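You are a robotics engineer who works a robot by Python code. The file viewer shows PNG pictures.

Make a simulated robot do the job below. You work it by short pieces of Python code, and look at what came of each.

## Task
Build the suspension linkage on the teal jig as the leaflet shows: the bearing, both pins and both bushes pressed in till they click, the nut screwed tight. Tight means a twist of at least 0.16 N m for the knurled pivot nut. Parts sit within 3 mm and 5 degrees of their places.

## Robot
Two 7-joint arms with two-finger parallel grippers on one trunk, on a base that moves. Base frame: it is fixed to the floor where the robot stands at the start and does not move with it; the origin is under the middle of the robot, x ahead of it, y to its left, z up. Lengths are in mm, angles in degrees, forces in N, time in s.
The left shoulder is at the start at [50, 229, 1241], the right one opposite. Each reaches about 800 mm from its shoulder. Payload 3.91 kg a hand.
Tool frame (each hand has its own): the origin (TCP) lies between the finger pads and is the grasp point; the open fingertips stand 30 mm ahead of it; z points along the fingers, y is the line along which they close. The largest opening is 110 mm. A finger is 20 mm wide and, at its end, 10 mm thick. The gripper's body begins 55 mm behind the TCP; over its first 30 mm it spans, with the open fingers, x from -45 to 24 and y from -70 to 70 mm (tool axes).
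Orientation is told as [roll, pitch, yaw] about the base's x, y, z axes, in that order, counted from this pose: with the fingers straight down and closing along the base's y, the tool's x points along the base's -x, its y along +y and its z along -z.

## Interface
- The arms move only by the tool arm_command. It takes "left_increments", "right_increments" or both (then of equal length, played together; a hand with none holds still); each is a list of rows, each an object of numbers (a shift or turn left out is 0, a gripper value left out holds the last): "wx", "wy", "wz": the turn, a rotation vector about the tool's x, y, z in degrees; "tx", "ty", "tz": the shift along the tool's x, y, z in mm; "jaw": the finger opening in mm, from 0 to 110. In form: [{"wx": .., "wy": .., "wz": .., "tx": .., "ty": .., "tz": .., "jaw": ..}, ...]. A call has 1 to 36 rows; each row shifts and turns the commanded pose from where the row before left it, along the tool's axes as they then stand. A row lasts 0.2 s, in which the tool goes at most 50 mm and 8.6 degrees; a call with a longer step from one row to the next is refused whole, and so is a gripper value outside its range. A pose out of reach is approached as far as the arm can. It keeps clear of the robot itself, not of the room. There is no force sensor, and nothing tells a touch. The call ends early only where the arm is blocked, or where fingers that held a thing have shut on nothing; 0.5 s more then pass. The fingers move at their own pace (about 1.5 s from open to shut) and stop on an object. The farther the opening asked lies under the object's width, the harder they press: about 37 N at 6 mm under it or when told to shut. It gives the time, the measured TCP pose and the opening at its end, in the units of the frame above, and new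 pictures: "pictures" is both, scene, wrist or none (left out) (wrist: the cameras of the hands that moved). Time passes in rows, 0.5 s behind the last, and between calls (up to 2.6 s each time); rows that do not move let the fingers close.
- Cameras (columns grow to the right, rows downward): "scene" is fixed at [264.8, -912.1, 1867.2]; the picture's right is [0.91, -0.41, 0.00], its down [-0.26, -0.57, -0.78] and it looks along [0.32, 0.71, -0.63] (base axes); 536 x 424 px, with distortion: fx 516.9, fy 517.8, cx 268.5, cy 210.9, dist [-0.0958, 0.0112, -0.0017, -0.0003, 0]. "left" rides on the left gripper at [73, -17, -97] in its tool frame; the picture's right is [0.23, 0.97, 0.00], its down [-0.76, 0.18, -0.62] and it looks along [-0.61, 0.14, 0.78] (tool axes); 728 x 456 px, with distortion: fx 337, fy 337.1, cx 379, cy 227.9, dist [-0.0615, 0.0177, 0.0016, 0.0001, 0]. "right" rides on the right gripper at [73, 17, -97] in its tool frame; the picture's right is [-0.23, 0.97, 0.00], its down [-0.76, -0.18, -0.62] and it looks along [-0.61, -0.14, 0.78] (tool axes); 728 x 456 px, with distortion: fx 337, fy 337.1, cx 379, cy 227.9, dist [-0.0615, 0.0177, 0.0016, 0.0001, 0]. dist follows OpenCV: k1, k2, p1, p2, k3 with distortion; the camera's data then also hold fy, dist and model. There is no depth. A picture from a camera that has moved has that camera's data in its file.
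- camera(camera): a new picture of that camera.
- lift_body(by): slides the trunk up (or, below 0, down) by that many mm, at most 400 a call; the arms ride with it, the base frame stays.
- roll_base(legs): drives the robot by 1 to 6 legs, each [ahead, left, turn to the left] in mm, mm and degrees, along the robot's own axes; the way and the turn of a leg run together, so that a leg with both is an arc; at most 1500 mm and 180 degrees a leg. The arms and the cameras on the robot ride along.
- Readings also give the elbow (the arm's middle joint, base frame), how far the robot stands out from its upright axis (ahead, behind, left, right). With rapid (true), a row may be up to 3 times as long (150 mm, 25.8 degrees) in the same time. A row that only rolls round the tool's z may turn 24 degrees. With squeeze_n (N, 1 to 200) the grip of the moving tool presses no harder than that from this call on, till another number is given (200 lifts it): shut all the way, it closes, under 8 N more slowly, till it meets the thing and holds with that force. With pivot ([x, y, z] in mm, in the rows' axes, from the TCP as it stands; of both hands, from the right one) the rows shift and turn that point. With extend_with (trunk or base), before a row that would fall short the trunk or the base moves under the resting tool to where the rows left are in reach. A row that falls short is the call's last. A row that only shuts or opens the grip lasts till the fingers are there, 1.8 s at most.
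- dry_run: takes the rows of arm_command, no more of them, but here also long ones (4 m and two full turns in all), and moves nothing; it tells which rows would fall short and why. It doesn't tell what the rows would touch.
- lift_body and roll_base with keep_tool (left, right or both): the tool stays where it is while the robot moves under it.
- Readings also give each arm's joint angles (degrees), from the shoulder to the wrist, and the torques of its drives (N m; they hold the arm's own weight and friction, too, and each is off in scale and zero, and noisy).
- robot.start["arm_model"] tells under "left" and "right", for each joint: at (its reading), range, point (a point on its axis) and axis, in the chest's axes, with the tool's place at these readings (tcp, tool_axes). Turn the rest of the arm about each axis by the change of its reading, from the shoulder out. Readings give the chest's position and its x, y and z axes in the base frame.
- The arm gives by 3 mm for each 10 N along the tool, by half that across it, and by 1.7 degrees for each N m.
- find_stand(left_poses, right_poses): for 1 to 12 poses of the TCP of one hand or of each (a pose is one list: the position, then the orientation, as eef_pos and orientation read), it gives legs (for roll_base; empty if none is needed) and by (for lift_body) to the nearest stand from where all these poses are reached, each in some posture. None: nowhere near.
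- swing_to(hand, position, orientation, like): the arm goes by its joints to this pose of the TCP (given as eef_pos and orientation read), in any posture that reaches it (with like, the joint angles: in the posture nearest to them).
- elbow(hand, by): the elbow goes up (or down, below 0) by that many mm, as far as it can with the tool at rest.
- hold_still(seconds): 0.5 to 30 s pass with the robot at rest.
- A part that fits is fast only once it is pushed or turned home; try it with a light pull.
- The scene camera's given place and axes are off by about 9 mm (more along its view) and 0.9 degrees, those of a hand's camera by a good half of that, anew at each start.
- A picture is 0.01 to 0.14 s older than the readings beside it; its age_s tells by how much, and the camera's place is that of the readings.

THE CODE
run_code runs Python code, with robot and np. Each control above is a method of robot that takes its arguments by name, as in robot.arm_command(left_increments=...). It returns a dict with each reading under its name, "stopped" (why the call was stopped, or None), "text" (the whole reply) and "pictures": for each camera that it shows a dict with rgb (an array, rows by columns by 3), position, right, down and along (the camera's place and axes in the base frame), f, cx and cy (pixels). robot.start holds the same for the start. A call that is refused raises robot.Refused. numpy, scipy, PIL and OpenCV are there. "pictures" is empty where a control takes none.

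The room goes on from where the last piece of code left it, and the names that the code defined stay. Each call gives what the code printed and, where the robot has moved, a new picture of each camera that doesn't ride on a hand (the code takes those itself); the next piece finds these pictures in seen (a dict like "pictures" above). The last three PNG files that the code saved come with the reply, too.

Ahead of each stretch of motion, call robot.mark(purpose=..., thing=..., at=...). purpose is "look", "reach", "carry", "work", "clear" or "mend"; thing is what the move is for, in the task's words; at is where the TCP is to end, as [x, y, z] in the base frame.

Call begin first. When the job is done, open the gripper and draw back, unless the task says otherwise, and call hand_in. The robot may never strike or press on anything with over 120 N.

Request:
begin()

```text
The code runs in /workdir/runs/start0.
t: 0.0
left_eef_pos: [306.3, 482.5, 1164.7]
left_orientation: [0.1, 0.1, 0.0]
left_finger_gap: 109.9
left_joint angles: [33.9, 110.6, -26.1, 111.2, 109.3, -92.5, 11.2]
left_joint torques: [3.68, 10.55, 6.77, -2.28, -0.02, -0.01, 0.1]
left_elbow: [9.3, 521.9, 1335.3]
right_eef_pos: [375.3, -180.1, 1201.9]
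right_orientation: [0.0, 0.0, 0.0]
right_finger_gap: 110.0
right_joint angles: [94.1, 45.2, -64.7, 114.9, -74.5, 113.9, -106.3]
right_joint torques: [11.22, 0.16, 5.35, -1.33, 0.0, 0.06, -0.04]
right_elbow: [280.6, -435.8, 1267.6]
trunk travel left (down, up): [-461.0, 42.0]
robot x, y, heading: [3.9, 2.8, -0.2]
stands out: [420.0, 295.0, 585.0, 504.0]
chest position: [-0.8, 1.1, 1240.1]
chest axes: [[1.0, 0.0, 0.0], [0.0, 1.0, 0.0], [0.0, 0.0, 1.0]]
at 0 s; pictures: scene
```

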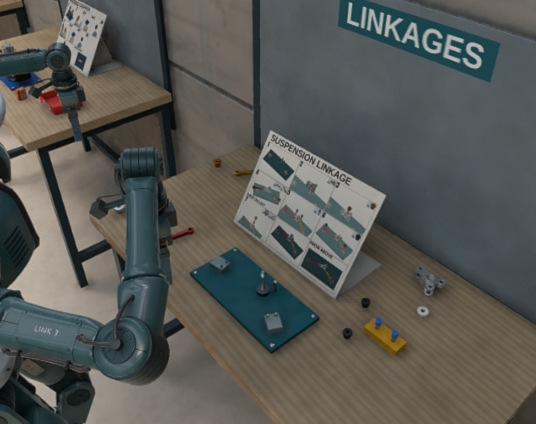

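```python
import cv2, json
from PIL import Image
print(robot.start.keys())
print(robot.start['text'])
print(json.dumps(robot.start['arm_model'],default=str))
def save(p,name,scale=1,crop=None):
    im=p['rgb'] if isinstance(p,dict) else p
    if crop: im=im[crop[1]:crop[3],crop[0]:crop[2]]
    im=cv2.resize(im,None,fx=scale,fy=scale,interpolation=cv2.INTER_CUBIC)
    Image.fromarray(im).save(name)
P={}
for c in ['scene','left','right']:
    r=robot.camera(camera=c)
    P[c]=r['pictures'][c]
    print({k:v for k,v in P[c].items() if k!='rgb'})
save(P['scene'],'s.png',3,(130,110,480,400))
save(P['left'],'l.png',1.5)
save(P['right'],'r.png',1.5)
```

```text
dict_keys(['stopped', 'text', 't', 'left_eef_pos', 'left_orientation', 'left_finger_gap', 'left_joint angles', 'left_joint torques', 'left_elbow', 'right_eef_pos', 'right_orientation', 'right_finger_gap', 'right_joint angles', 'right_joint torques', 'right_elbow', 'trunk travel left (down, up)', 'robot x, y, heading', 'stands out', 'chest position', 'chest axes', 'pictures', 'arm_model'])
t: 0.0
left_eef_pos: [306.3, 482.5, 1164.7]
left_orientation: [0.1, 0.1, 0.0]
left_finger_gap: 109.9
left_joint angles: [33.9, 110.6, -26.1, 111.2, 109.3, -92.5, 11.2]
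left_joint torques: [3.68, 10.55, 6.77, -2.28, -0.02, -0.01, 0.1]
left_elbow: [9.3, 521.9, 1335.3]
right_eef_pos: [375.3, -180.1, 1201.9]
right_orientation: [0.0, 0.0, 0.0]
right_finger_gap: 110.0
right_joint angles: [94.1, 45.2, -64.7, 114.9, -74.5, 113.9, -106.3]
right_joint torques: [11.22, 0.16, 5.35, -1.33, 0.0, 0.06, -0.04]
right_elbow: [280.6, -435.8, 1267.6]
trunk travel left (down, up): [-461.0, 42.0]
robot x, y, heading: [3.9, 2.8, -0.2]
stands out: [420.0, 295.0, 585.0, 504.0]
chest position: [-0.8, 1.1, 1240.1]
chest axes: [[1.0, 0.0, 0.0], [0.0, 1.0, 0.0], [0.0, 0.0, 1.0]]
{"left": {"at": [33.94, 110.63, -26.09, 111.16, 109.3, -92.5, 11.15], "range": [[-66.0, 170.0], [-23.0, 147.0], [-147.0, 147.0], [2.0, 144.0], [-164.0, 164.0], [-115.0, 115.0], [-172.0, 172.0]], "point": [[50.0, 164.6, 0.0], [50.0, 229.0, 0.0], [31.7, 316.0, 27.2], [8.5, 522.2, 93.8], [106.0, 522.2, 104.6], [305.9, 482.8, 113.5], [305.9, 482.8, 58.5]], "axis": [[0.0, -1.0, 0.0], [0.8297, 0.0, 0.5583], [0.1967, -0.9359, -0.2924], [0.1043, 0.3165, -0.9428], [-0.9802, 0.1933, -0.0436], [-0.1935, -0.9811, -0.0001], [0.0, -0.0001, 1.0]], "slides": [false, false, false, false, false, false, false], "tcp": [305.9, 482.8, -76.5], "tool_axes": [[-1.0, 0.0001, 0.0], [0.0001, 1.0, 0.0001], [0.0, 0.0001, -1.0]]}, "right": {"at": [94.09, 45.16, -64.75, 114.9, -74.52, 113.92, -106.34], "range": [[-66.0, 170.0], [-23.0, 147.0], [-147.0, 147.0], [2.0, 144.0], [-164.0, 164.0], [-115.0, 115.0], [-172.0, 172.0]], "point": [[50.0, -164.6, 0.0], [50.0, -229.0, 0.0], [115.4, -294.9, 4.7], [280.2, -436.1, 25.0], [322.7, -359.4, 68.9], [375.1, -180.4, 151.8], [375.1, -180.4, 96.8]], "axis": [[0.0, -1.0, 0.0], [0.0714, 0.0, -0.9975], [0.7033, -0.7091, 0.0503], [-0.3663, -0.3008, 0.8805], [0.2565, 0.877, 0.4063], [-0.9598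, 0.2808, -0.0001], [0.0004, 0.0009, -1.0]], "slides": [false, false, false, false, false, false, false], "tcp": [375.1, -180.3, -38.2], "tool_axes": [[-1.0, -0.0006, -0.0004], [-0.0006, 1.0, 0.0009], [0.0004, 0.0009, -1.0]]}}
{'position': array([ 264.8, -912.1, 1867.2]), 'right': array([ 0.9123, -0.4094,  0.    ]), 'down': array([-0.2573, -0.5733, -0.7779]), 'along': array([ 0.3185,  0.7097, -0.6284]), 'f': 516.9, 'cx': 268.5, 'cy': 210.9, 'fy': 517.8, 'dist': array([-0.0958,  0.0112, -0.0017, -0.0003,  0.    ]), 'model': 'radial', 'age_s': 0.031}
{'position': array([ 231.3,  465.7, 1261.2]), 'right': array([-2.264e-01,  9.741e-01,  3.000e-04]), 'down': array([0.7611, 0.1767, 0.6241]), 'along': array([ 0.6079,  0.1416, -0.7813]), 'f': 337.0, 'cx': 379.0, 'cy': 227.9, 'fy': 337.1, 'dist': array([-0.0615,  0.0177,  0.0016,  0.0001,  0.    ]), 'model': 'radial', 'age_s': 0.032}
{'position': array([ 303.5, -162.9, 1301.4]), 'right': array([2.277e-01, 9.737e-01, 2.000e-04]), 'down': array([ 0.7618, -0.1783,  0.6228]), 'along': array([ 0.6065, -0.1416, -0.7823]), 'f': 337.0, 'cx': 379.0, 'cy': 227.9, 'fy': 337.1, 'dist': array([-0.0615,  0.0177,  0.0016,  0.0001,  0.    ]), 'model': 'radial', 'age_s': 0.023}
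at 0 s; pictures: s.png, l.png, r.png
```

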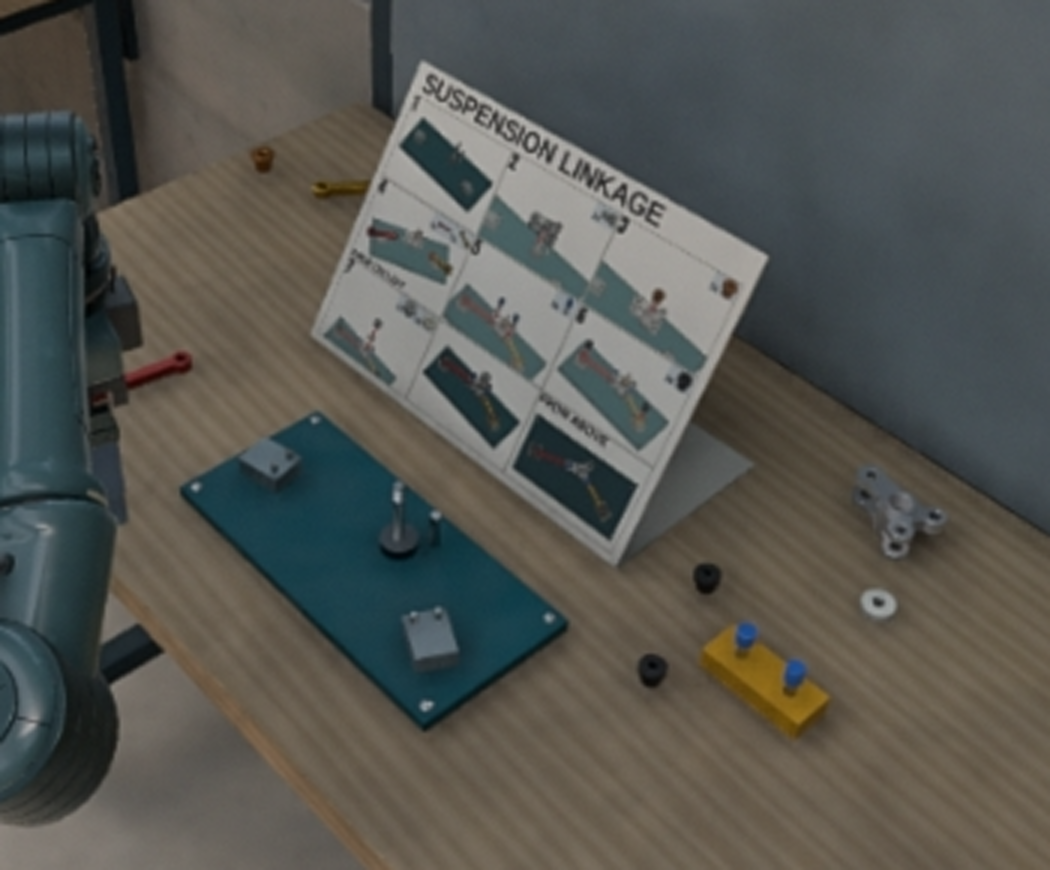

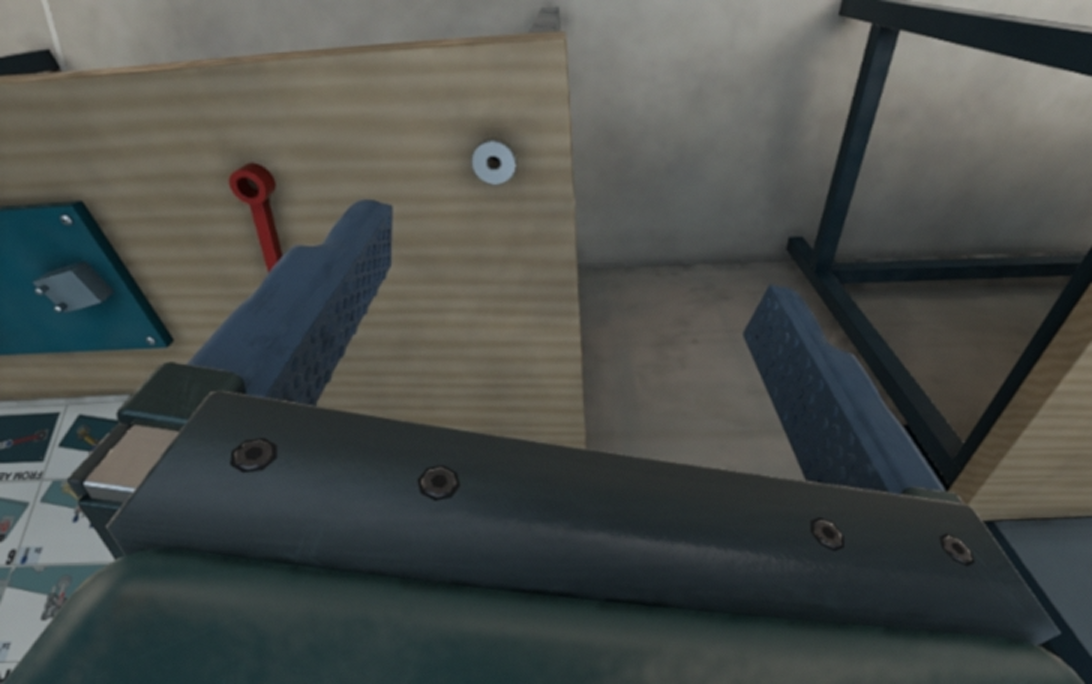

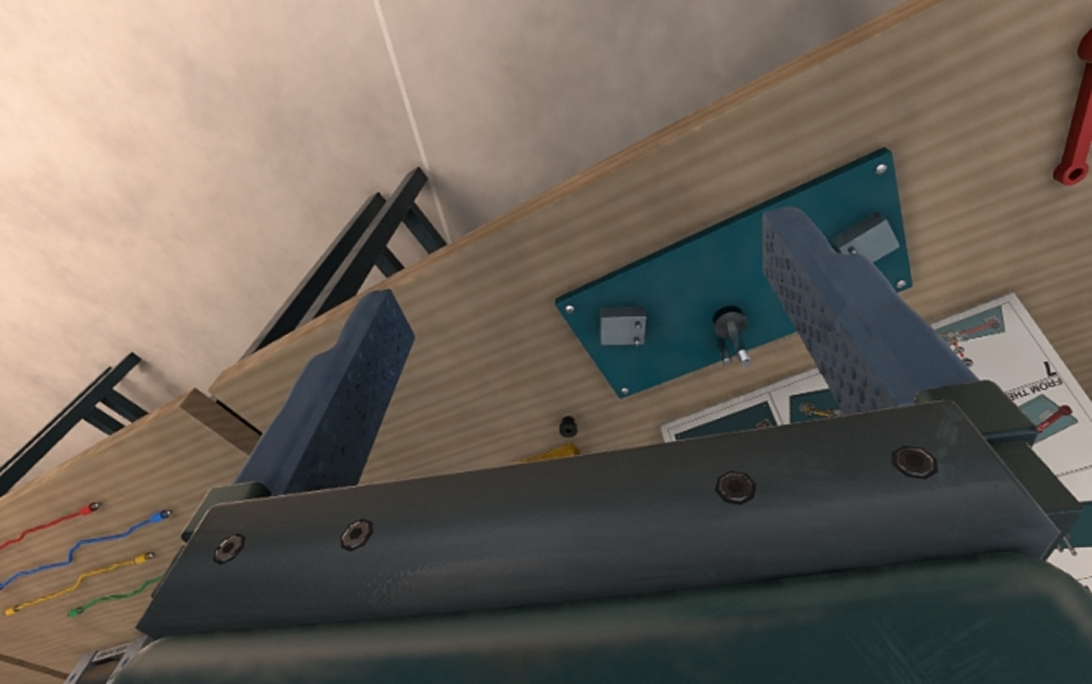

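```python
from scipy.spatial.transform import Rotation as Rot
from scipy.optimize import least_squares
def Kof(p): return np.array([[p['f'],0,p['cx']],[0,p['fy'],p['cy']],[0,0,1.]])
def Rof(p): return np.stack([p['right'],p['down'],p['along']],1)
def ray(p,uv):
    n=cv2.undistortPointsIter(np.array([[uv]],float),Kof(p),np.array(p['dist']),None,None,(cv2.TERM_CRITERIA_COUNT|cv2.TERM_CRITERIA_EPS,50,1e-9))[0,0]
    d=Rof(p)@np.array([n[0],n[1],1]); return np.array(p['position'],float),d/np.linalg.norm(d)
def onz(p,uv,z):
    o,d=ray(p,uv); return o+d*(z-o[2])/d[2]
def proj(p,X):
    X=np.atleast_2d(np.array(X,float)); c=(X-p['position'])@Rof(p)
    return cv2.projectPoints(c,np.zeros(3),np.zeros(3),Kof(p),np.array(p['dist']))[0][:,0]
def tri(*obs):
    A=np.zeros((3,3));b=np.zeros(3);rs=[ray(p,uv) for p,uv in obs]
    for o,d in rs:
        M=np.eye(3)-np.outer(d,d);A+=M;b+=M@o
    X=np.linalg.solve(A,b)
    return X.round(1),[round(float(np.linalg.norm(np.cross(X-o,d))),1) for o,d in rs]
def zoom(p,name,box,s=4,step=20,gamma=1.0):
    im=p['rgb'] if isinstance(p,dict) else p
    x0,y0,x1,y1=[int(v) for v in box]
    x0=max(x0,0);y0=max(y0,0);x1=min(x1,im.shape[1]);y1=min(y1,im.shape[0])
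    c=im[y0:y1,x0:x1]
    if gamma!=1: c=(255*(c/255.)**gamma).astype(np.uint8)
    c=cv2.resize(c,None,fx=s,fy=s,interpolation=cv2.INTER_CUBIC).copy()
    for x in range((x0//step+1)*step,x1,step):
        X=int((x-x0+.5)*s);cv2.line(c,(X,0),(X,8),(255,255,0),1);cv2.putText(c,str(x),(X-12,20),0,.4,(255,255,0),1)
        for y in range((y0//step+1)*step,y1,step):
            cv2.circle(c,(X,int((y-y0+.5)*s)),1,(255,255,0),-1)
    for y in range((y0//step+1)*step,y1,step):
        Y=int((y-y0+.5)*s);cv2.line(c,(0,Y),(8,Y),(255,255,0),1);cv2.putText(c,str(y),(10,Y+4),0,.4,(255,255,0),1)
    Image.fromarray(c).save(name)
S=P['scene'];L=P['left'];R=P['right']
sc=lambda x,y:((x+.5)/3-.5+130,(y+.5)/3-.5+110)
h=lambda x,y:((x+.5)/1.5-.5,(y+.5)/1.5-.5)
print('screws')
print(tri((S,sc(196,487)),(R,h(881,169)),(L,h(66,219))))
print(tri((S,sc(316,420)),(R,h(901,284)),(L,h(151,340))))
print(tri((R,h(881,169)),(L,h(66,219))),tri((R,h(901,284)),(L,h(151,340))))
print(tri((S,sc(427,706)),(R,h(570,309))))
print(tri((S,sc(549,618)),(R,h(625,391))))
print('post',tri((S,sc(398,485)),(R,h(746,361))))
print('red',tri((S,sc(181,360)),(R,h(1072,175))))
print('leaflet',tri((S,sc(311,333)),(R,h(1014,293))),tri((S,sc(615,565)),(R,h(661,426))))
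save(S,'s.png',7,(225,120,395,305))
save(S,'s2.png',2.5)
```

```text
screws
(array([501.6,  72.3, 861.6]), [16.4, 12.2, 5.1])
(array([631.6, 109.9, 863.2]), [15.2, 11.8, 5.6])
(array([511. ,  73. , 861.3]), [3.8, 3.8]) (array([642.7, 110.5, 861.6]), [3.8, 3.8])
(array([ 585.6, -233.5,  866. ]), [11.2, 11.2])
(array([ 710.2, -197.2,  871.9]), [10.4, 10.4])
post (array([625.3, -77.6, 949.9]), [8.1, 8.1])
red (array([514.7, 180.6, 923.6]), [9.4, 9.4])
leaflet (array([648.5, 195. , 897.4]), [7.6, 7.6]) (array([ 791.7, -163. ,  863.1]), [9.3, 9.3])
at 0 s; pictures: s.png, s2.png
```

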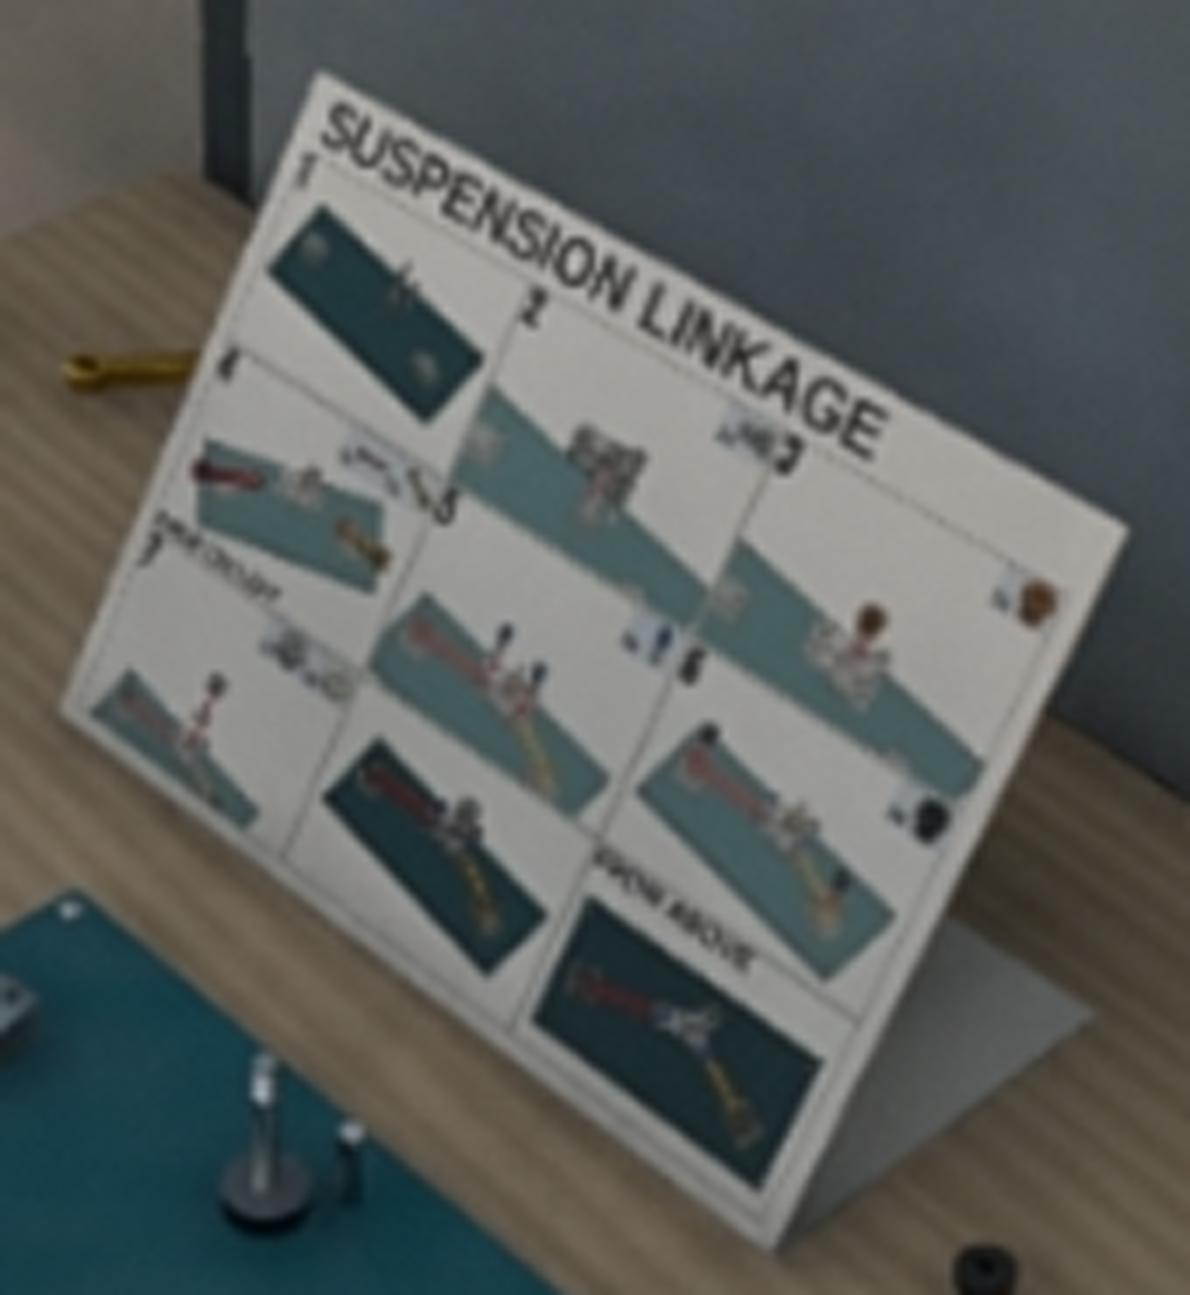

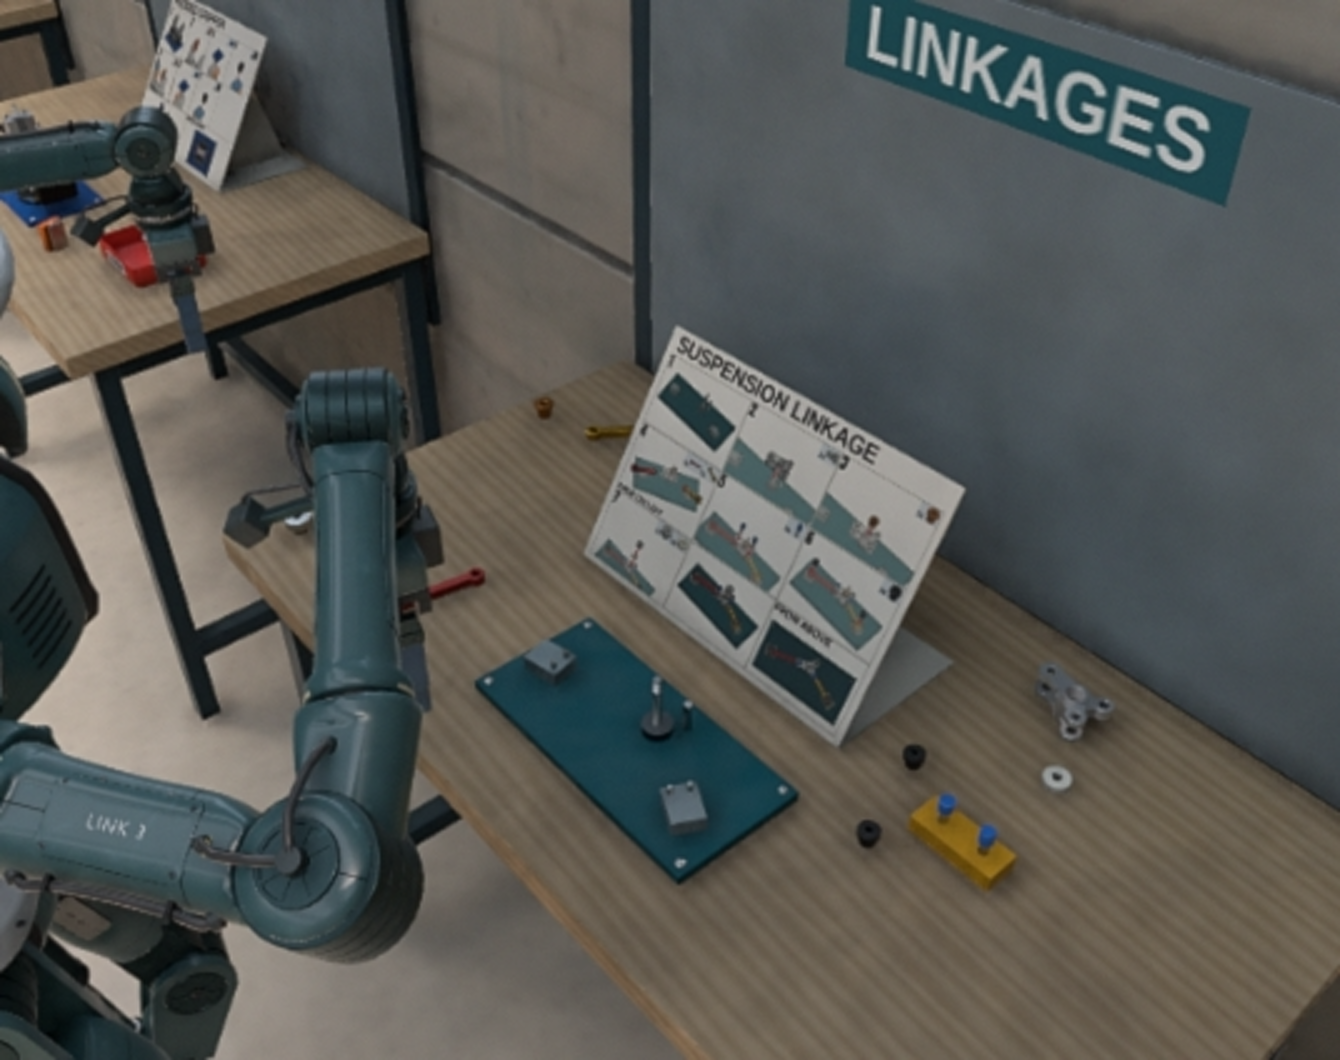

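```python
s25=lambda x,y:((x+.5)/2.5-.5,(y+.5)/2.5-.5)
for n,uv,z in [('rocker',sc(900,502),880),('washer',sc(878,603),855),('bush1',sc(707,572),870),('bush2',sc(652,665),870),('pin1',sc(746,632),905),('pin2',sc(795,670),905),('bearing',sc(262,153),870),('yellow end',sc(323,187),858),('red small',sc(181,360),858),('nut',s25(298,520),865),
  ('leaf BL',sc(311,333),855),('leaf BR',sc(615,565),855),('leaf back',sc(752,464),852),('table FL',s25(225,540),850),('table BL',s25(632,363),850),('table back',s25(1330,820),850),('table front',s25(690,1055),850),('scr1',sc(196,487),862),('scr2',sc(316,420),862),('scr3',sc(427,706),862),('scr4',sc(549,618),862)]:
    print(n,onz(S,uv,z).round())
print('nut L',onz(L,h(493,162),865),'red big',onz(L,h(250,185),865),'red small R',onz(R,h(1072,175),858))
print('corner',onz(L,h(565,35),850))
for uv in [h(570,309),h(625,391),h(881,169),h(901,284)]: print(onz(R,uv,862))
for z in (1050,1075,1100,1125):print(z,onz(S,sc(421,62),z).round(),onz(S,sc(768,256),z).round())
```

```text
rocker [1041. -226.  880.]
washer [ 969. -297.  855.]
bush1 [ 847. -217.  870.]
bush2 [ 754. -282.  870.]
pin1 [ 821. -307.  905.]
pin2 [ 835. -355.  905.]
bearing [720. 542. 870.]
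yellow end [766. 465. 858.]
red small [526. 242. 858.]
nut [352. 426. 865.]
leaf BL [661. 232. 855.]
leaf BR [ 787. -166.  855.]
leaf back [ 967. -109.  852.]
table FL [260. 444. 850.]
table BL [886. 617. 850.]
table back [1192. -459.  850.]
table front [ 505. -414.  850.]
scr1 [485.  65. 862.]
scr2 [616. 103. 862.]
scr3 [ 576. -238.  862.]
scr4 [ 705. -199.  862.]
nut L [376.27112813 438.32695575 865.        ] red big [437.46520226 244.76625    865.        ] red small R [560.0439703  254.18366742 858.        ]
corner [279.0880031  474.20384482 850.        ]
[ 600.93836098 -230.97175162  862.        ]
[ 732.9016653  -193.57135453  862.        ]
[514.8935809  74.0740052 862.       ]
[647.21474634 112.23140941 862.        ]
1050 [ 847.  373. 1050.] [ 987.  -55. 1050.]
1075 [ 829.  334. 1075.] [ 965.  -81. 1075.]
1100 [ 811.  295. 1100.] [ 943. -107. 1100.]
1125 [ 793.  255. 1125.] [ 921. -134. 1125.]
at 0 s; pictures: none, as the robot has not moved
```

```python
im=cv2.resize(S['rgb'][150:424,0:200],None,fx=4,fy=4,interpolation=cv2.INTER_CUBIC).copy()
im=(255*(im/255.)**0.7).astype(np.uint8)
for z in (400,550,700,850,1000,1150):
    for x in (0,100,200,300):
        u,v=proj(S,[x-22,-5,z])[0]; q=(int(u*4),int((v-150)*4)); cv2.circle(im,q,3,(255,0,0),-1); cv2.putText(im,f'{x},{z}',q,0,.4,(255,255,0),1)
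Image.fromarray(im).save('s.png')
for nm,kw in [('rocker',dict(right_poses=[[1066,-218,890,0,0,15]])),('rocker+jig',dict(right_poses=[[1066,-218,890,0,0,15],[640,-72,930,0,0,15]])),('bearing',dict(left_poses=[[745,550,890,0,0,15]])),('yellow',dict(left_poses=[[846,447,885,0,0,-24]])),('jig',dict(right_poses=[[640,-72,930,0,0,15]])),('both',dict(left_poses=[[745,550,890,0,0,15]],right_poses=[[846,447,885,0,0,-24]]))]:
    try: print(nm,robot.find_stand(**kw)['text'])
    except Exception as e: print(nm,e)
```

```text
rocker legs: [[300.0, -375.0, 0.0], [0.0, 0.0, 90.0]]
by: -100.0
rocker+jig legs: [[300.0, -375.0, 0.0], [0.0, 0.0, 90.0]]
by: -100.0
bearing legs: [[150.0, 150.0, 0.0], [0.0, 0.0, -30.0]]
by: -100.0
yellow legs: [[150.0, 150.0, 0.0], [0.0, 0.0, -60.0]]
by: -100.0
jig legs: [[150.0, 0.0, 0.0]]
by: 0.0
both legs: None
by: None
at 0 s; pictures: scene, s.png
```

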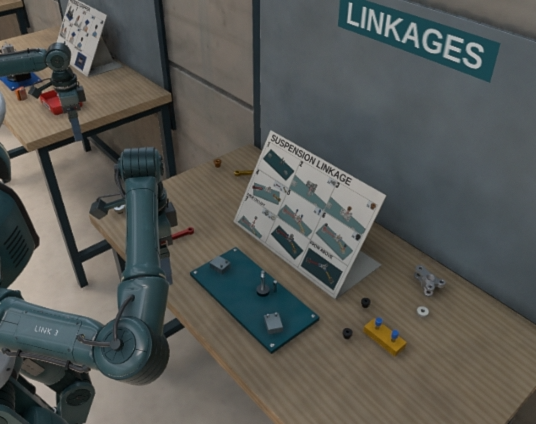

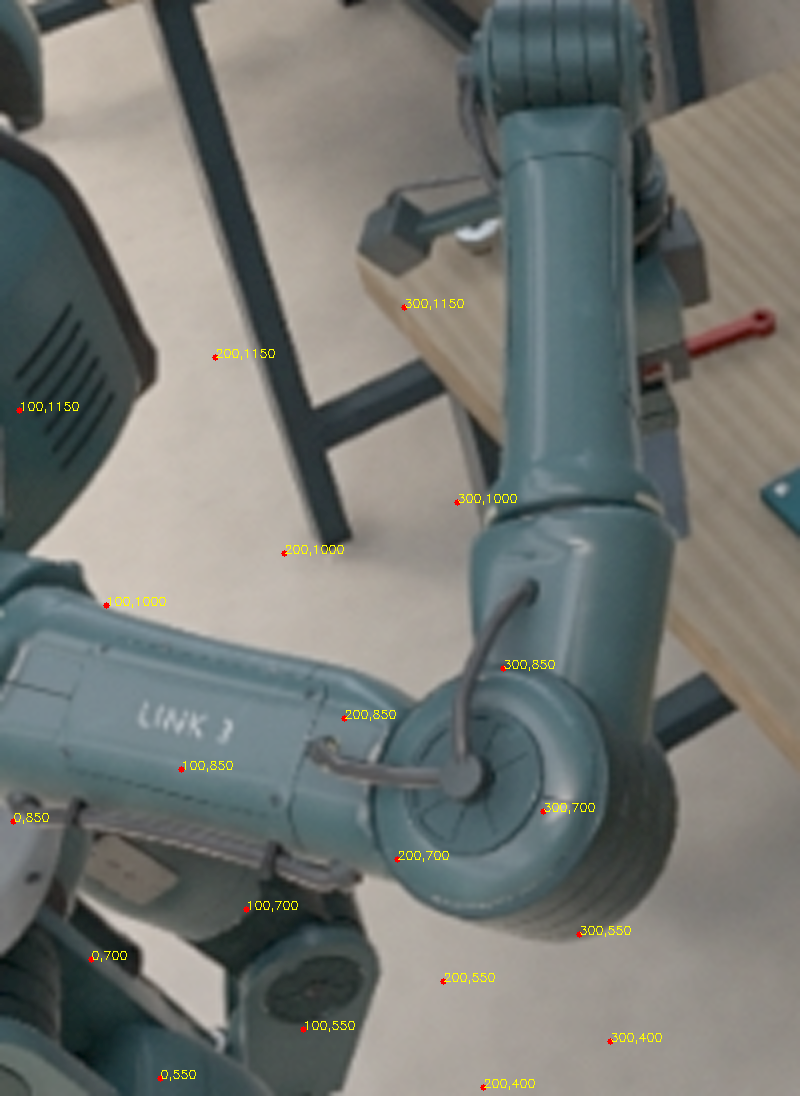

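```python
print('edge',onz(R,h(300,335),850).round(),onz(R,h(600,178),850).round(),onz(R,h(930,5),850).round(),onz(L,h(10,83),850).round(),onz(L,h(560,38),850).round())
print('legs',onz(R,h(420,172),0).round(),onz(R,h(380,197),0).round(),onz(L,h(548,12),0).round(),onz(L,h(797,243),0).round(),onz(L,h(50,60),0).round())
R0=np.diag([-1.,1,-1])
def ori2R(o): return Rot.from_euler('xyz',o,degrees=True).as_matrix()@R0
def R2ori(M): return Rot.from_matrix(M@R0).as_euler('xyz',degrees=True)
AM=robot.start['arm_model']
def fk(hand,q):
    m=AM[hand];T=np.eye(4);pts=[]
    for i in range(7):
        a=np.array(m['axis'][i]);a=a/np.linalg.norm(a);p=np.array(m['point'][i]);pts.append(T[:3,:3]@p+T[:3,3])
        r=Rot.from_rotvec(a*np.radians(q[i]-m['at'][i])).as_matrix();A=np.eye(4);A[:3,:3]=r;A[:3,3]=p-r@p;T=T@A
    return T[:3,:3]@np.array(m['tcp'])+T[:3,3],T[:3,:3]@np.array(m['tool_axes']).T,np.array(pts)
from scipy.spatial.transform import Slerp
ST=dict(robot.start)
PICS=[]
def upd(r):
    for k,v in r.items():
        if k!='pictures': ST[k]=v
    return r
def pose(hand): return np.array(ST[hand+'_eef_pos'],float),ori2R(ST[hand+'_orientation'])
def show(hand):
    print('t',ST['t'],hand,ST[hand+'_eef_pos'],ST[hand+'_orientation'],'gap',ST[hand+'_finger_gap'],'q',ST[hand+'_joint angles'],'tau',ST[hand+'_joint torques'],'elb',ST[hand+'_elbow'],'chest',ST['chest position'],'stopped',ST['stopped'])
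def snap(hand,name=None):
    r=robot.camera(camera=hand);p=dict(r['pictures'][hand]);p['hand']=hand
    p['tp'],p['tR']=pose(hand);p['gap']=ST[hand+'_finger_gap'];p['q']=ST[hand+'_joint angles'];p['id']=len(PICS);PICS.append(p)
    if name: save(p,name,1.5)
    print('pic',p['id']);return p
def base_to(x,y,hd):
    x0,y0,h0=ST['robot x, y, heading'];th=np.radians(hd-h0)
    a=np.radians(h0)+th/2;D=np.array([x-x0,y-y0])
    v=np.array([[np.cos(a),np.sin(a)],[-np.sin(a),np.cos(a)]])@D/np.sinc(th/2/np.pi)
    return [[float(v[0]),float(v[1]),float(hd-h0)]]
pl0=snap('left');pr0=snap('right')
print(robot.camera(camera='right')['text'])
print(base_to(300,-332,80))
```

```text
edge [ 573. -542.  850.] [ 474. -173.  850.] [393. 101. 850.] [399.  64. 850.] [282. 471. 850.]
legs [ 668. -648.    0.] [ 706. -782.    0.] [343. 447.   0.] [ 722. 1236.    0.] [ 672. -652.    0.]
pic 0
pic 1
taken
[[13.473594355602346, -485.45207028097144, 80.2]]
at 0 s; pictures: none, as the robot has not moved
```

```python
robot.mark(purpose='reach',thing='rocker of the suspension linkage',at=[545,5,1202])
r=upd(robot.roll_base(legs=base_to(300,-332,80)))
print(r['text'])
p2=snap('right','r.png');p3=snap('left','l.png')
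```

```text
t: 8.8
left_eef_pos: [-122.9, 56.0, 1164.6]
left_orientation: [0.0, 0.0, 78.9]
left_finger_gap: 109.9
left_joint angles: [33.9, 110.6, -26.1, 111.2, 109.3, -92.5, 11.2]
left_joint torques: [3.8, 10.83, 6.73, -2.15, -0.02, -0.04, 0.08]
left_elbow: [-217.6, -229.4, 1337.4]
right_eef_pos: [541.2, -2.4, 1202.6]
right_orientation: [-0.1, 0.0, 79.0]
right_finger_gap: 110.0
right_joint angles: [94.1, 45.2, -64.7, 114.9, -74.5, 113.9, -106.3]
right_joint torques: [11.19, 0.1, 5.35, -1.51, -0.02, 0.05, -0.03]
right_elbow: [772.9, -144.6, 1264.7]
trunk travel left (down, up): [-461.0, 42.0]
robot x, y, heading: [289.1, -334.9, 79.1]
stands out: [420.0, 295.0, 585.0, 504.0]
chest position: [291.8, -336.8, 1241.0]
chest axes: [[0.1913, 0.9815, 0.0], [-0.9815, 0.1913, 0.0], [0.0, 0.0, 1.0]]
stopped in leg 1: the robot was blocked (the scanner: something stands in the base's way); the commanded pose is now the measured one
pic 2
pic 3
at 9 s; pictures: scene, r.png, l.png
```

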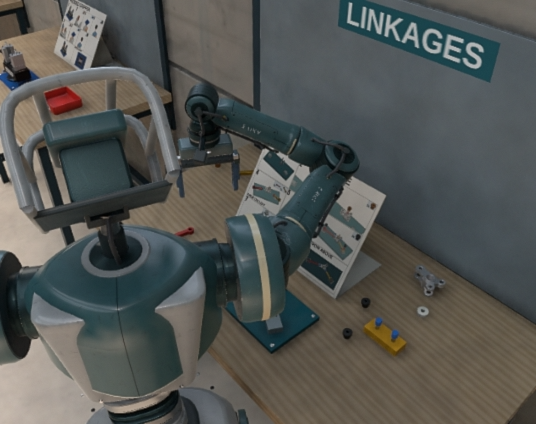

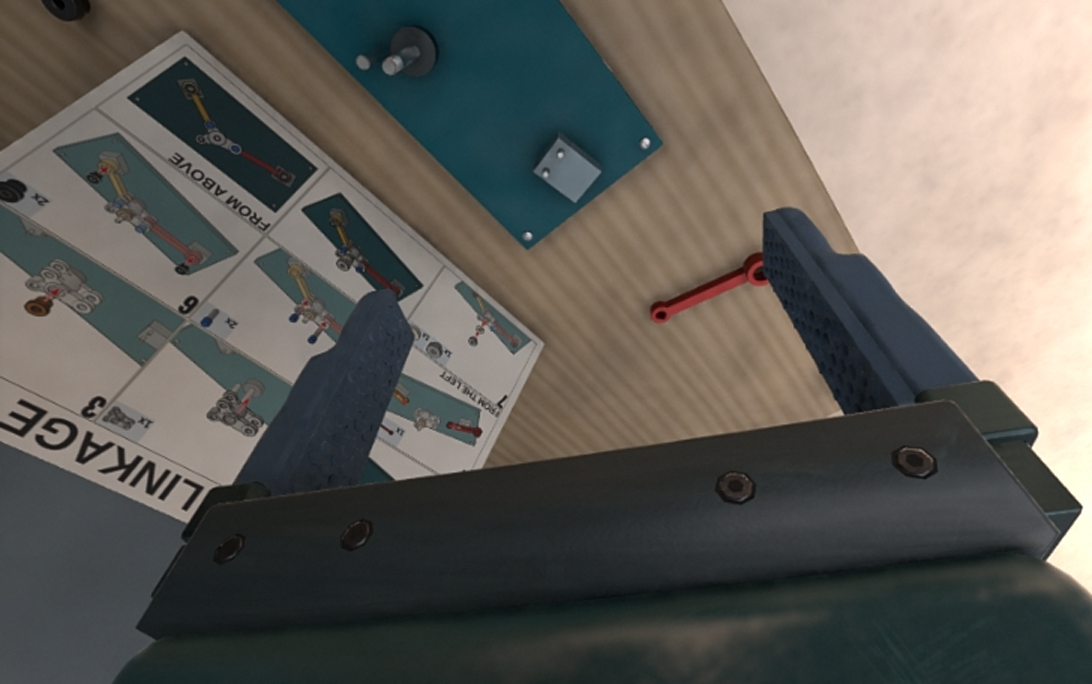

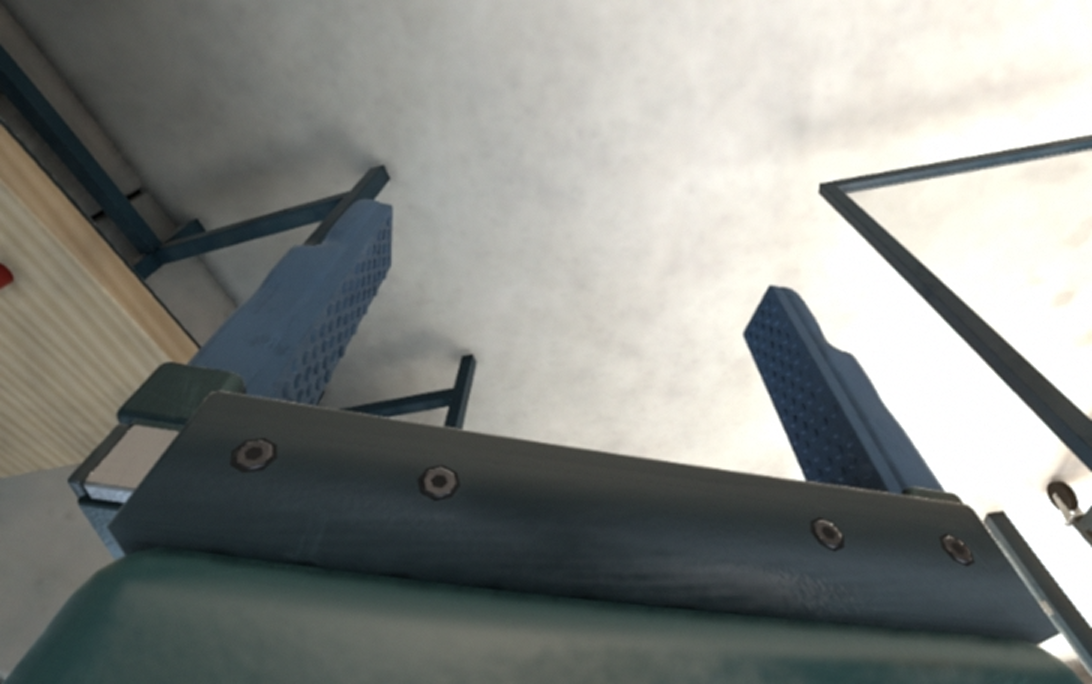

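```python
def rect(p,O,ex,ey,w,hh,s):
    xs,ys=np.meshgrid(np.arange(int(w*s))/s,np.arange(int(hh*s))/s)
    X=np.array(O,float)+xs[...,None]*np.array(ex,float)+ys[...,None]*np.array(ey,float)
    c=(X-p['position'])@Rof(p);x=c[...,0]/c[...,2];y=c[...,1]/c[...,2];r2=x*x+y*y;k1,k2,p1,p2,_=p['dist']
    f=1+k1*r2+k2*r2*r2
    u=(x*f+2*p1*x*y+p2*(r2+2*x*x))*p['f']+p['cx'];v=(y*f+p1*(r2+2*y*y)+2*p2*x*y)*p['fy']+p['cy']
    return cv2.remap(p['rgb'],u.astype(np.float32),v.astype(np.float32),cv2.INTER_CUBIC)
BL=onz(p2,h(544,343),855);BR=onz(p2,h(183,31),855);print(BL,BR,np.linalg.norm(BL-BR))
print(tri((p2,h(645,143)),(R,h(881,169))),tri((p2,h(528,236)),(R,h(901,284))),tri((p2,h(392,67)),(R,h(746,361))),tri((p2,h(183,31)),(R,h(661,426))),tri((p2,h(544,343)),(R,h(1014,293))))
ex=(BR-BL)/np.linalg.norm(BR-BL);bk=np.array([-ex[1],ex[0],0]);up=bk*.5+np.array([0,0,.866])
im=rect(p2,BL+up*300,ex,-up,425,305,3.5)
Image.fromarray((255*(im/255.)**.7).astype(np.uint8)).save('r.png')
for p in PICS: print(p['hand'],(p['position']-p['tp'])@p['tR'])
```

```text
[681.60624092 244.54973319 855.        ] [ 802.47348534 -153.12419788  855.        ] 415.6361945497178
(array([506.3,  68.9, 878.4]), [3.5, 3.5]) (array([630.8, 103.2, 882.3]), [3.5, 3.5]) (array([639.4, -66.7, 943. ]), [4.2, 4.2]) (array([ 797.9, -154.9,  865.6]), [4.1, 4.1]) (array([673.6, 226.4, 876.8]), [2.4, 2.4])
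left [ 75.16830996 -16.63177894 -96.39812813]
right [ 71.8  17.2 -99.5]
right [ 73.25470364  17.16935341 -98.33011592]
left [ 72.38836734 -16.44397378 -96.3       ]
at 9 s; pictures: r.png
```

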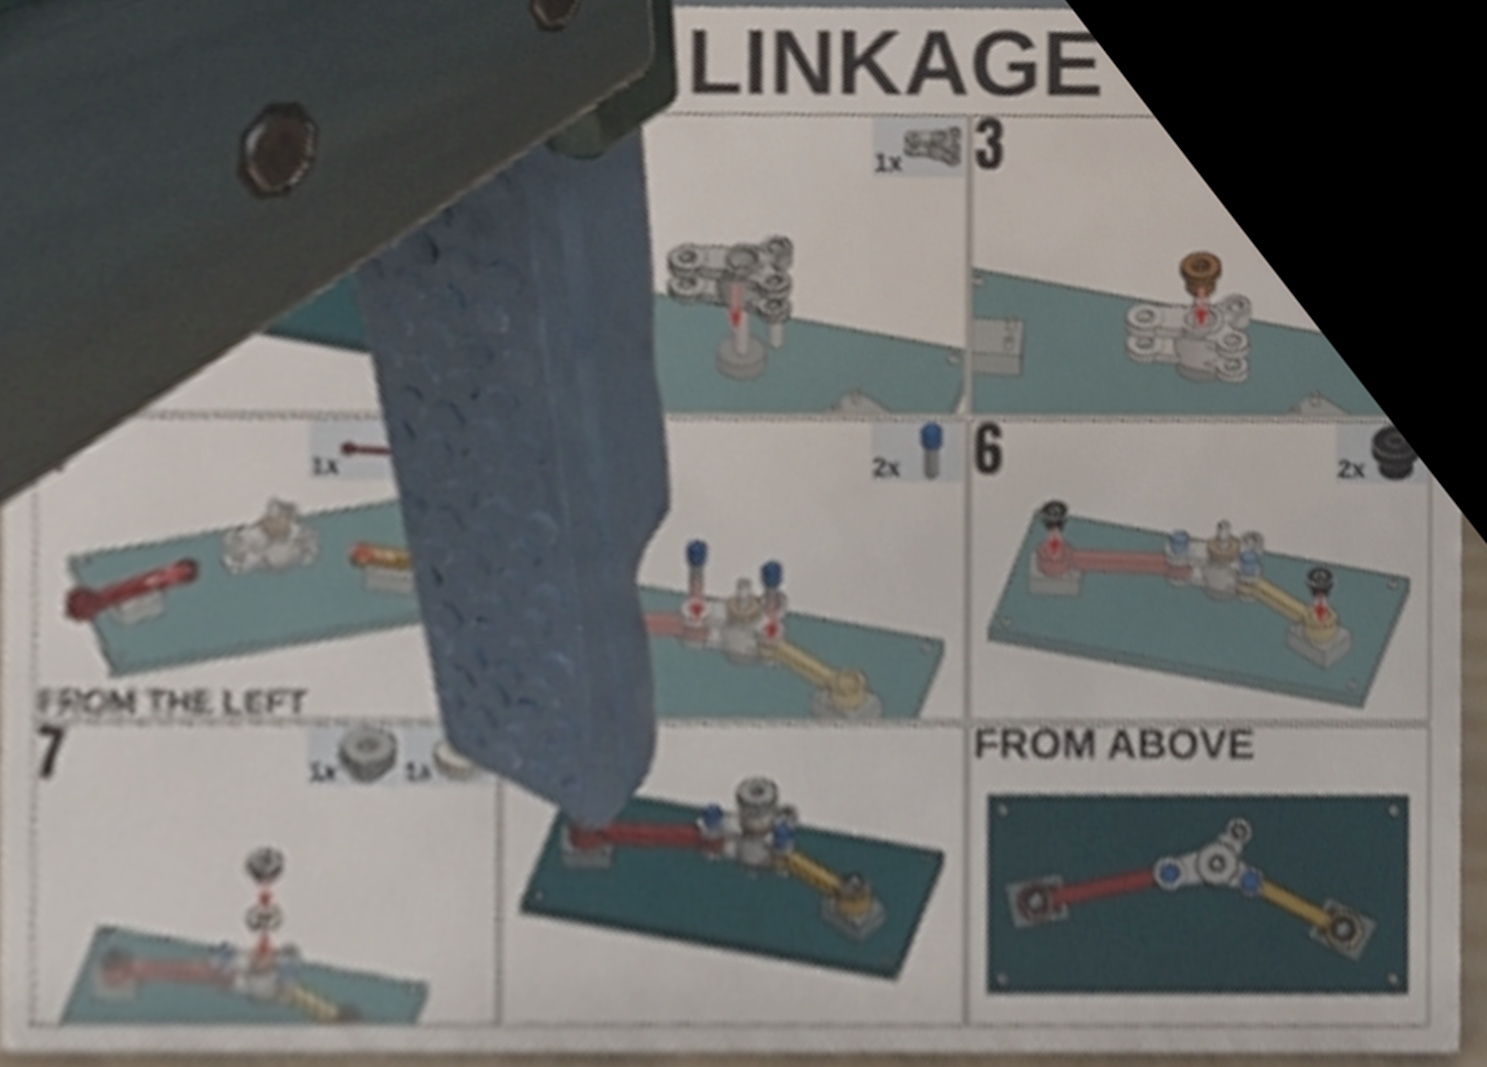

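```python
from scipy.ndimage import gaussian_filter1d
def plan(hand,wps,jaw=None,v=45,w=8.0,blend=0.6,start=None,jaw_at=0.0,ease=True):
    p0,Q0=start if start is not None else pose(hand)
    Ps=[p0];Qs=[Q0];T=[0]
    for wp in wps:
        p=np.array(wp[0],float);o=wp[1]
        Q=Qs[-1] if o is None else (ori2R([0,0,o]) if np.isscalar(o) else (ori2R(o) if np.ndim(o)==1 else o))
        vv=wp[2] if len(wp)>2 else v
        a=np.degrees(Rot.from_matrix(Qs[-1].T@Q).magnitude())
        T.append(T[-1]+max(np.linalg.norm(p-Ps[-1])/vv,a/w,1e-3));Ps.append(p);Qs.append(Q)
    T=np.array(T);Ps=np.array(Ps);sl=Slerp(T,Rot.from_matrix(Qs))
    n=int(np.ceil(T[-1]+(1.0 if ease and T[-1]>1 else 0)))
    wts=np.ones(n)
    if ease and n>2: wts[0]=wts[-1]=.5
    ts=np.minimum(np.cumsum(wts)/wts.sum()*T[-1],T[-1])
    rows=[];pp,QQ=p0,Q0
    for i,t in enumerate(ts):
        b=min(blend*2,t,T[-1]-t);tt=np.linspace(t-b,t+b,21)
        p=np.array([np.interp(tt,T,Ps[:,k]).mean() for k in range(3)]);Q=sl(t).as_matrix()
        d=QQ.T@(p-pp);rv=np.degrees(Rot.from_matrix(QQ.T@Q).as_rotvec())
        row=dict(tx=float(d[0]),ty=float(d[1]),tz=float(d[2]),wx=float(rv[0]),wy=float(rv[1]),wz=float(rv[2]))
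        if jaw is not None and i>=jaw_at*n: row['jaw']=float(jaw)
        rows.append(row);pp,QQ=p,Q
    return rows
def cmd(hand,rows,**kw):
    r=upd(robot.arm_command(**{hand+'_increments':rows},**kw));show(hand)
    ex=r['text'].split('chest axes')[1].split('\n')[1:]
    if ex: print(ex)
    return r
def dry(hand,rows):
    t=robot.dry_run(**{hand+'_increments':rows})['text'];print(len(rows),'rows:',t);return t
def go(hand,wps,jaw=None,kw={},**k): return cmd(hand,plan(hand,wps,jaw,**k),**kw)
dry('right',plan('right',[([625,-95,1100],5),([850,-265,1090],-30),([1060,-245,1010],-53),([1084,-242,885],-53)]))
```

```text
25 rows: every row is in reach
at 9 s; pictures: scene
```

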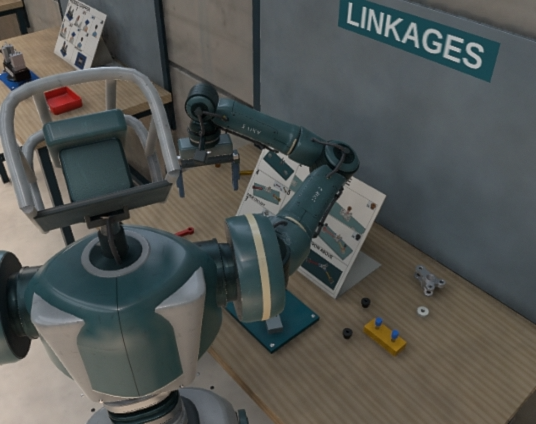

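```python
robot.mark(purpose='reach',thing='rocker of the suspension linkage',at=[1080,-240,885])
go('right',[([625,-95,1100],5)])
p4=snap('right','r.png')
```

```text
t 11.4 right [624.3, -95.1, 1097.8] [0.1, 0.2, 5.1] gap 110.0 q [94.5, 77.9, -83.2, 137.3, -81.0, 96.6, -46.0] tau [6.33, -0.12, 4.78, -0.93, -0.03, -0.02, -0.03] elb [838.7, -306.0, 1249.3] chest [291.8, -336.8, 1240.8] stopped None
pic 4
at 11 s; pictures: scene, r.png
```

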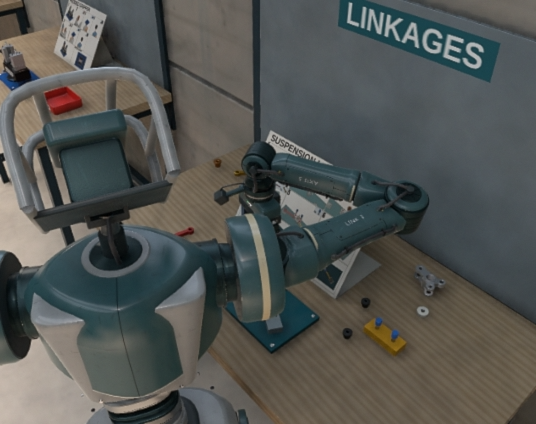

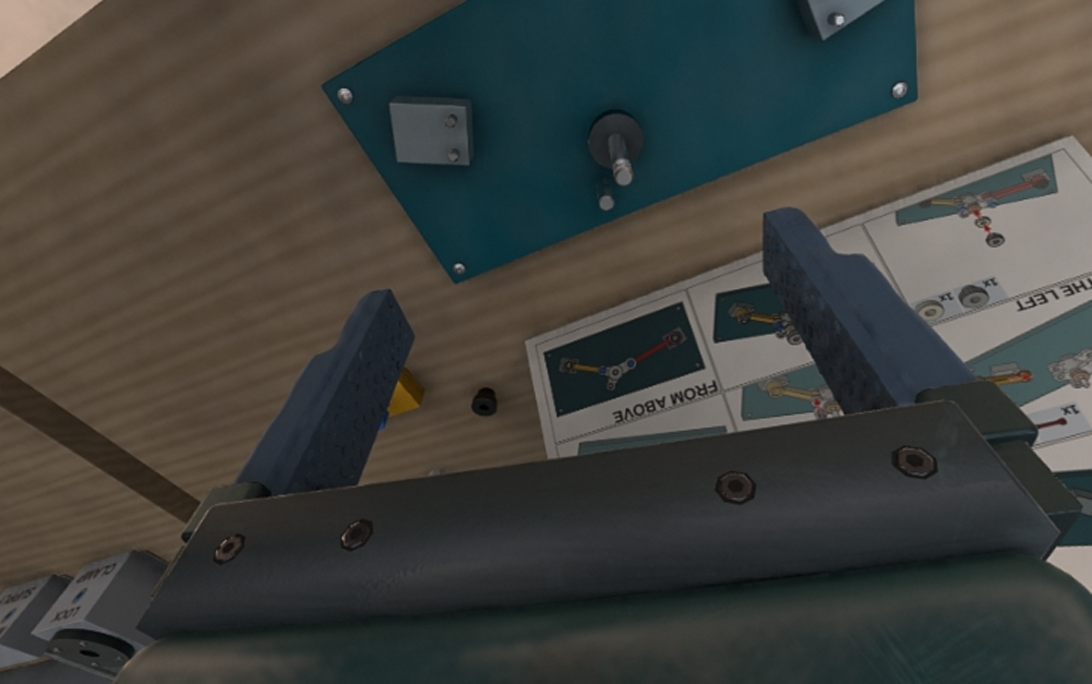

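```python
go('right',[([800,-260,1090],-15),([1000,-270,1040],-35)])
p5=snap('right','r.png')
zoom(p4,'z.png',(240,50,460,160),5,gamma=.7)
```

```text
t 14.1 right [1000.9, -271.4, 1043.8] [-0.2, -0.2, -35.0] gap 110.0 q [91.5, 113.2, -91.9, 84.7, -90.7, 89.7, -94.5] tau [0.29, 0.23, 6.36, 0.08, -0.12, -0.04, 0.0] elb [794.8, -488.1, 1238.6] chest [291.7, -336.8, 1240.6] stopped None
pic 5
at 14 s; pictures: scene, r.png, z.png
```

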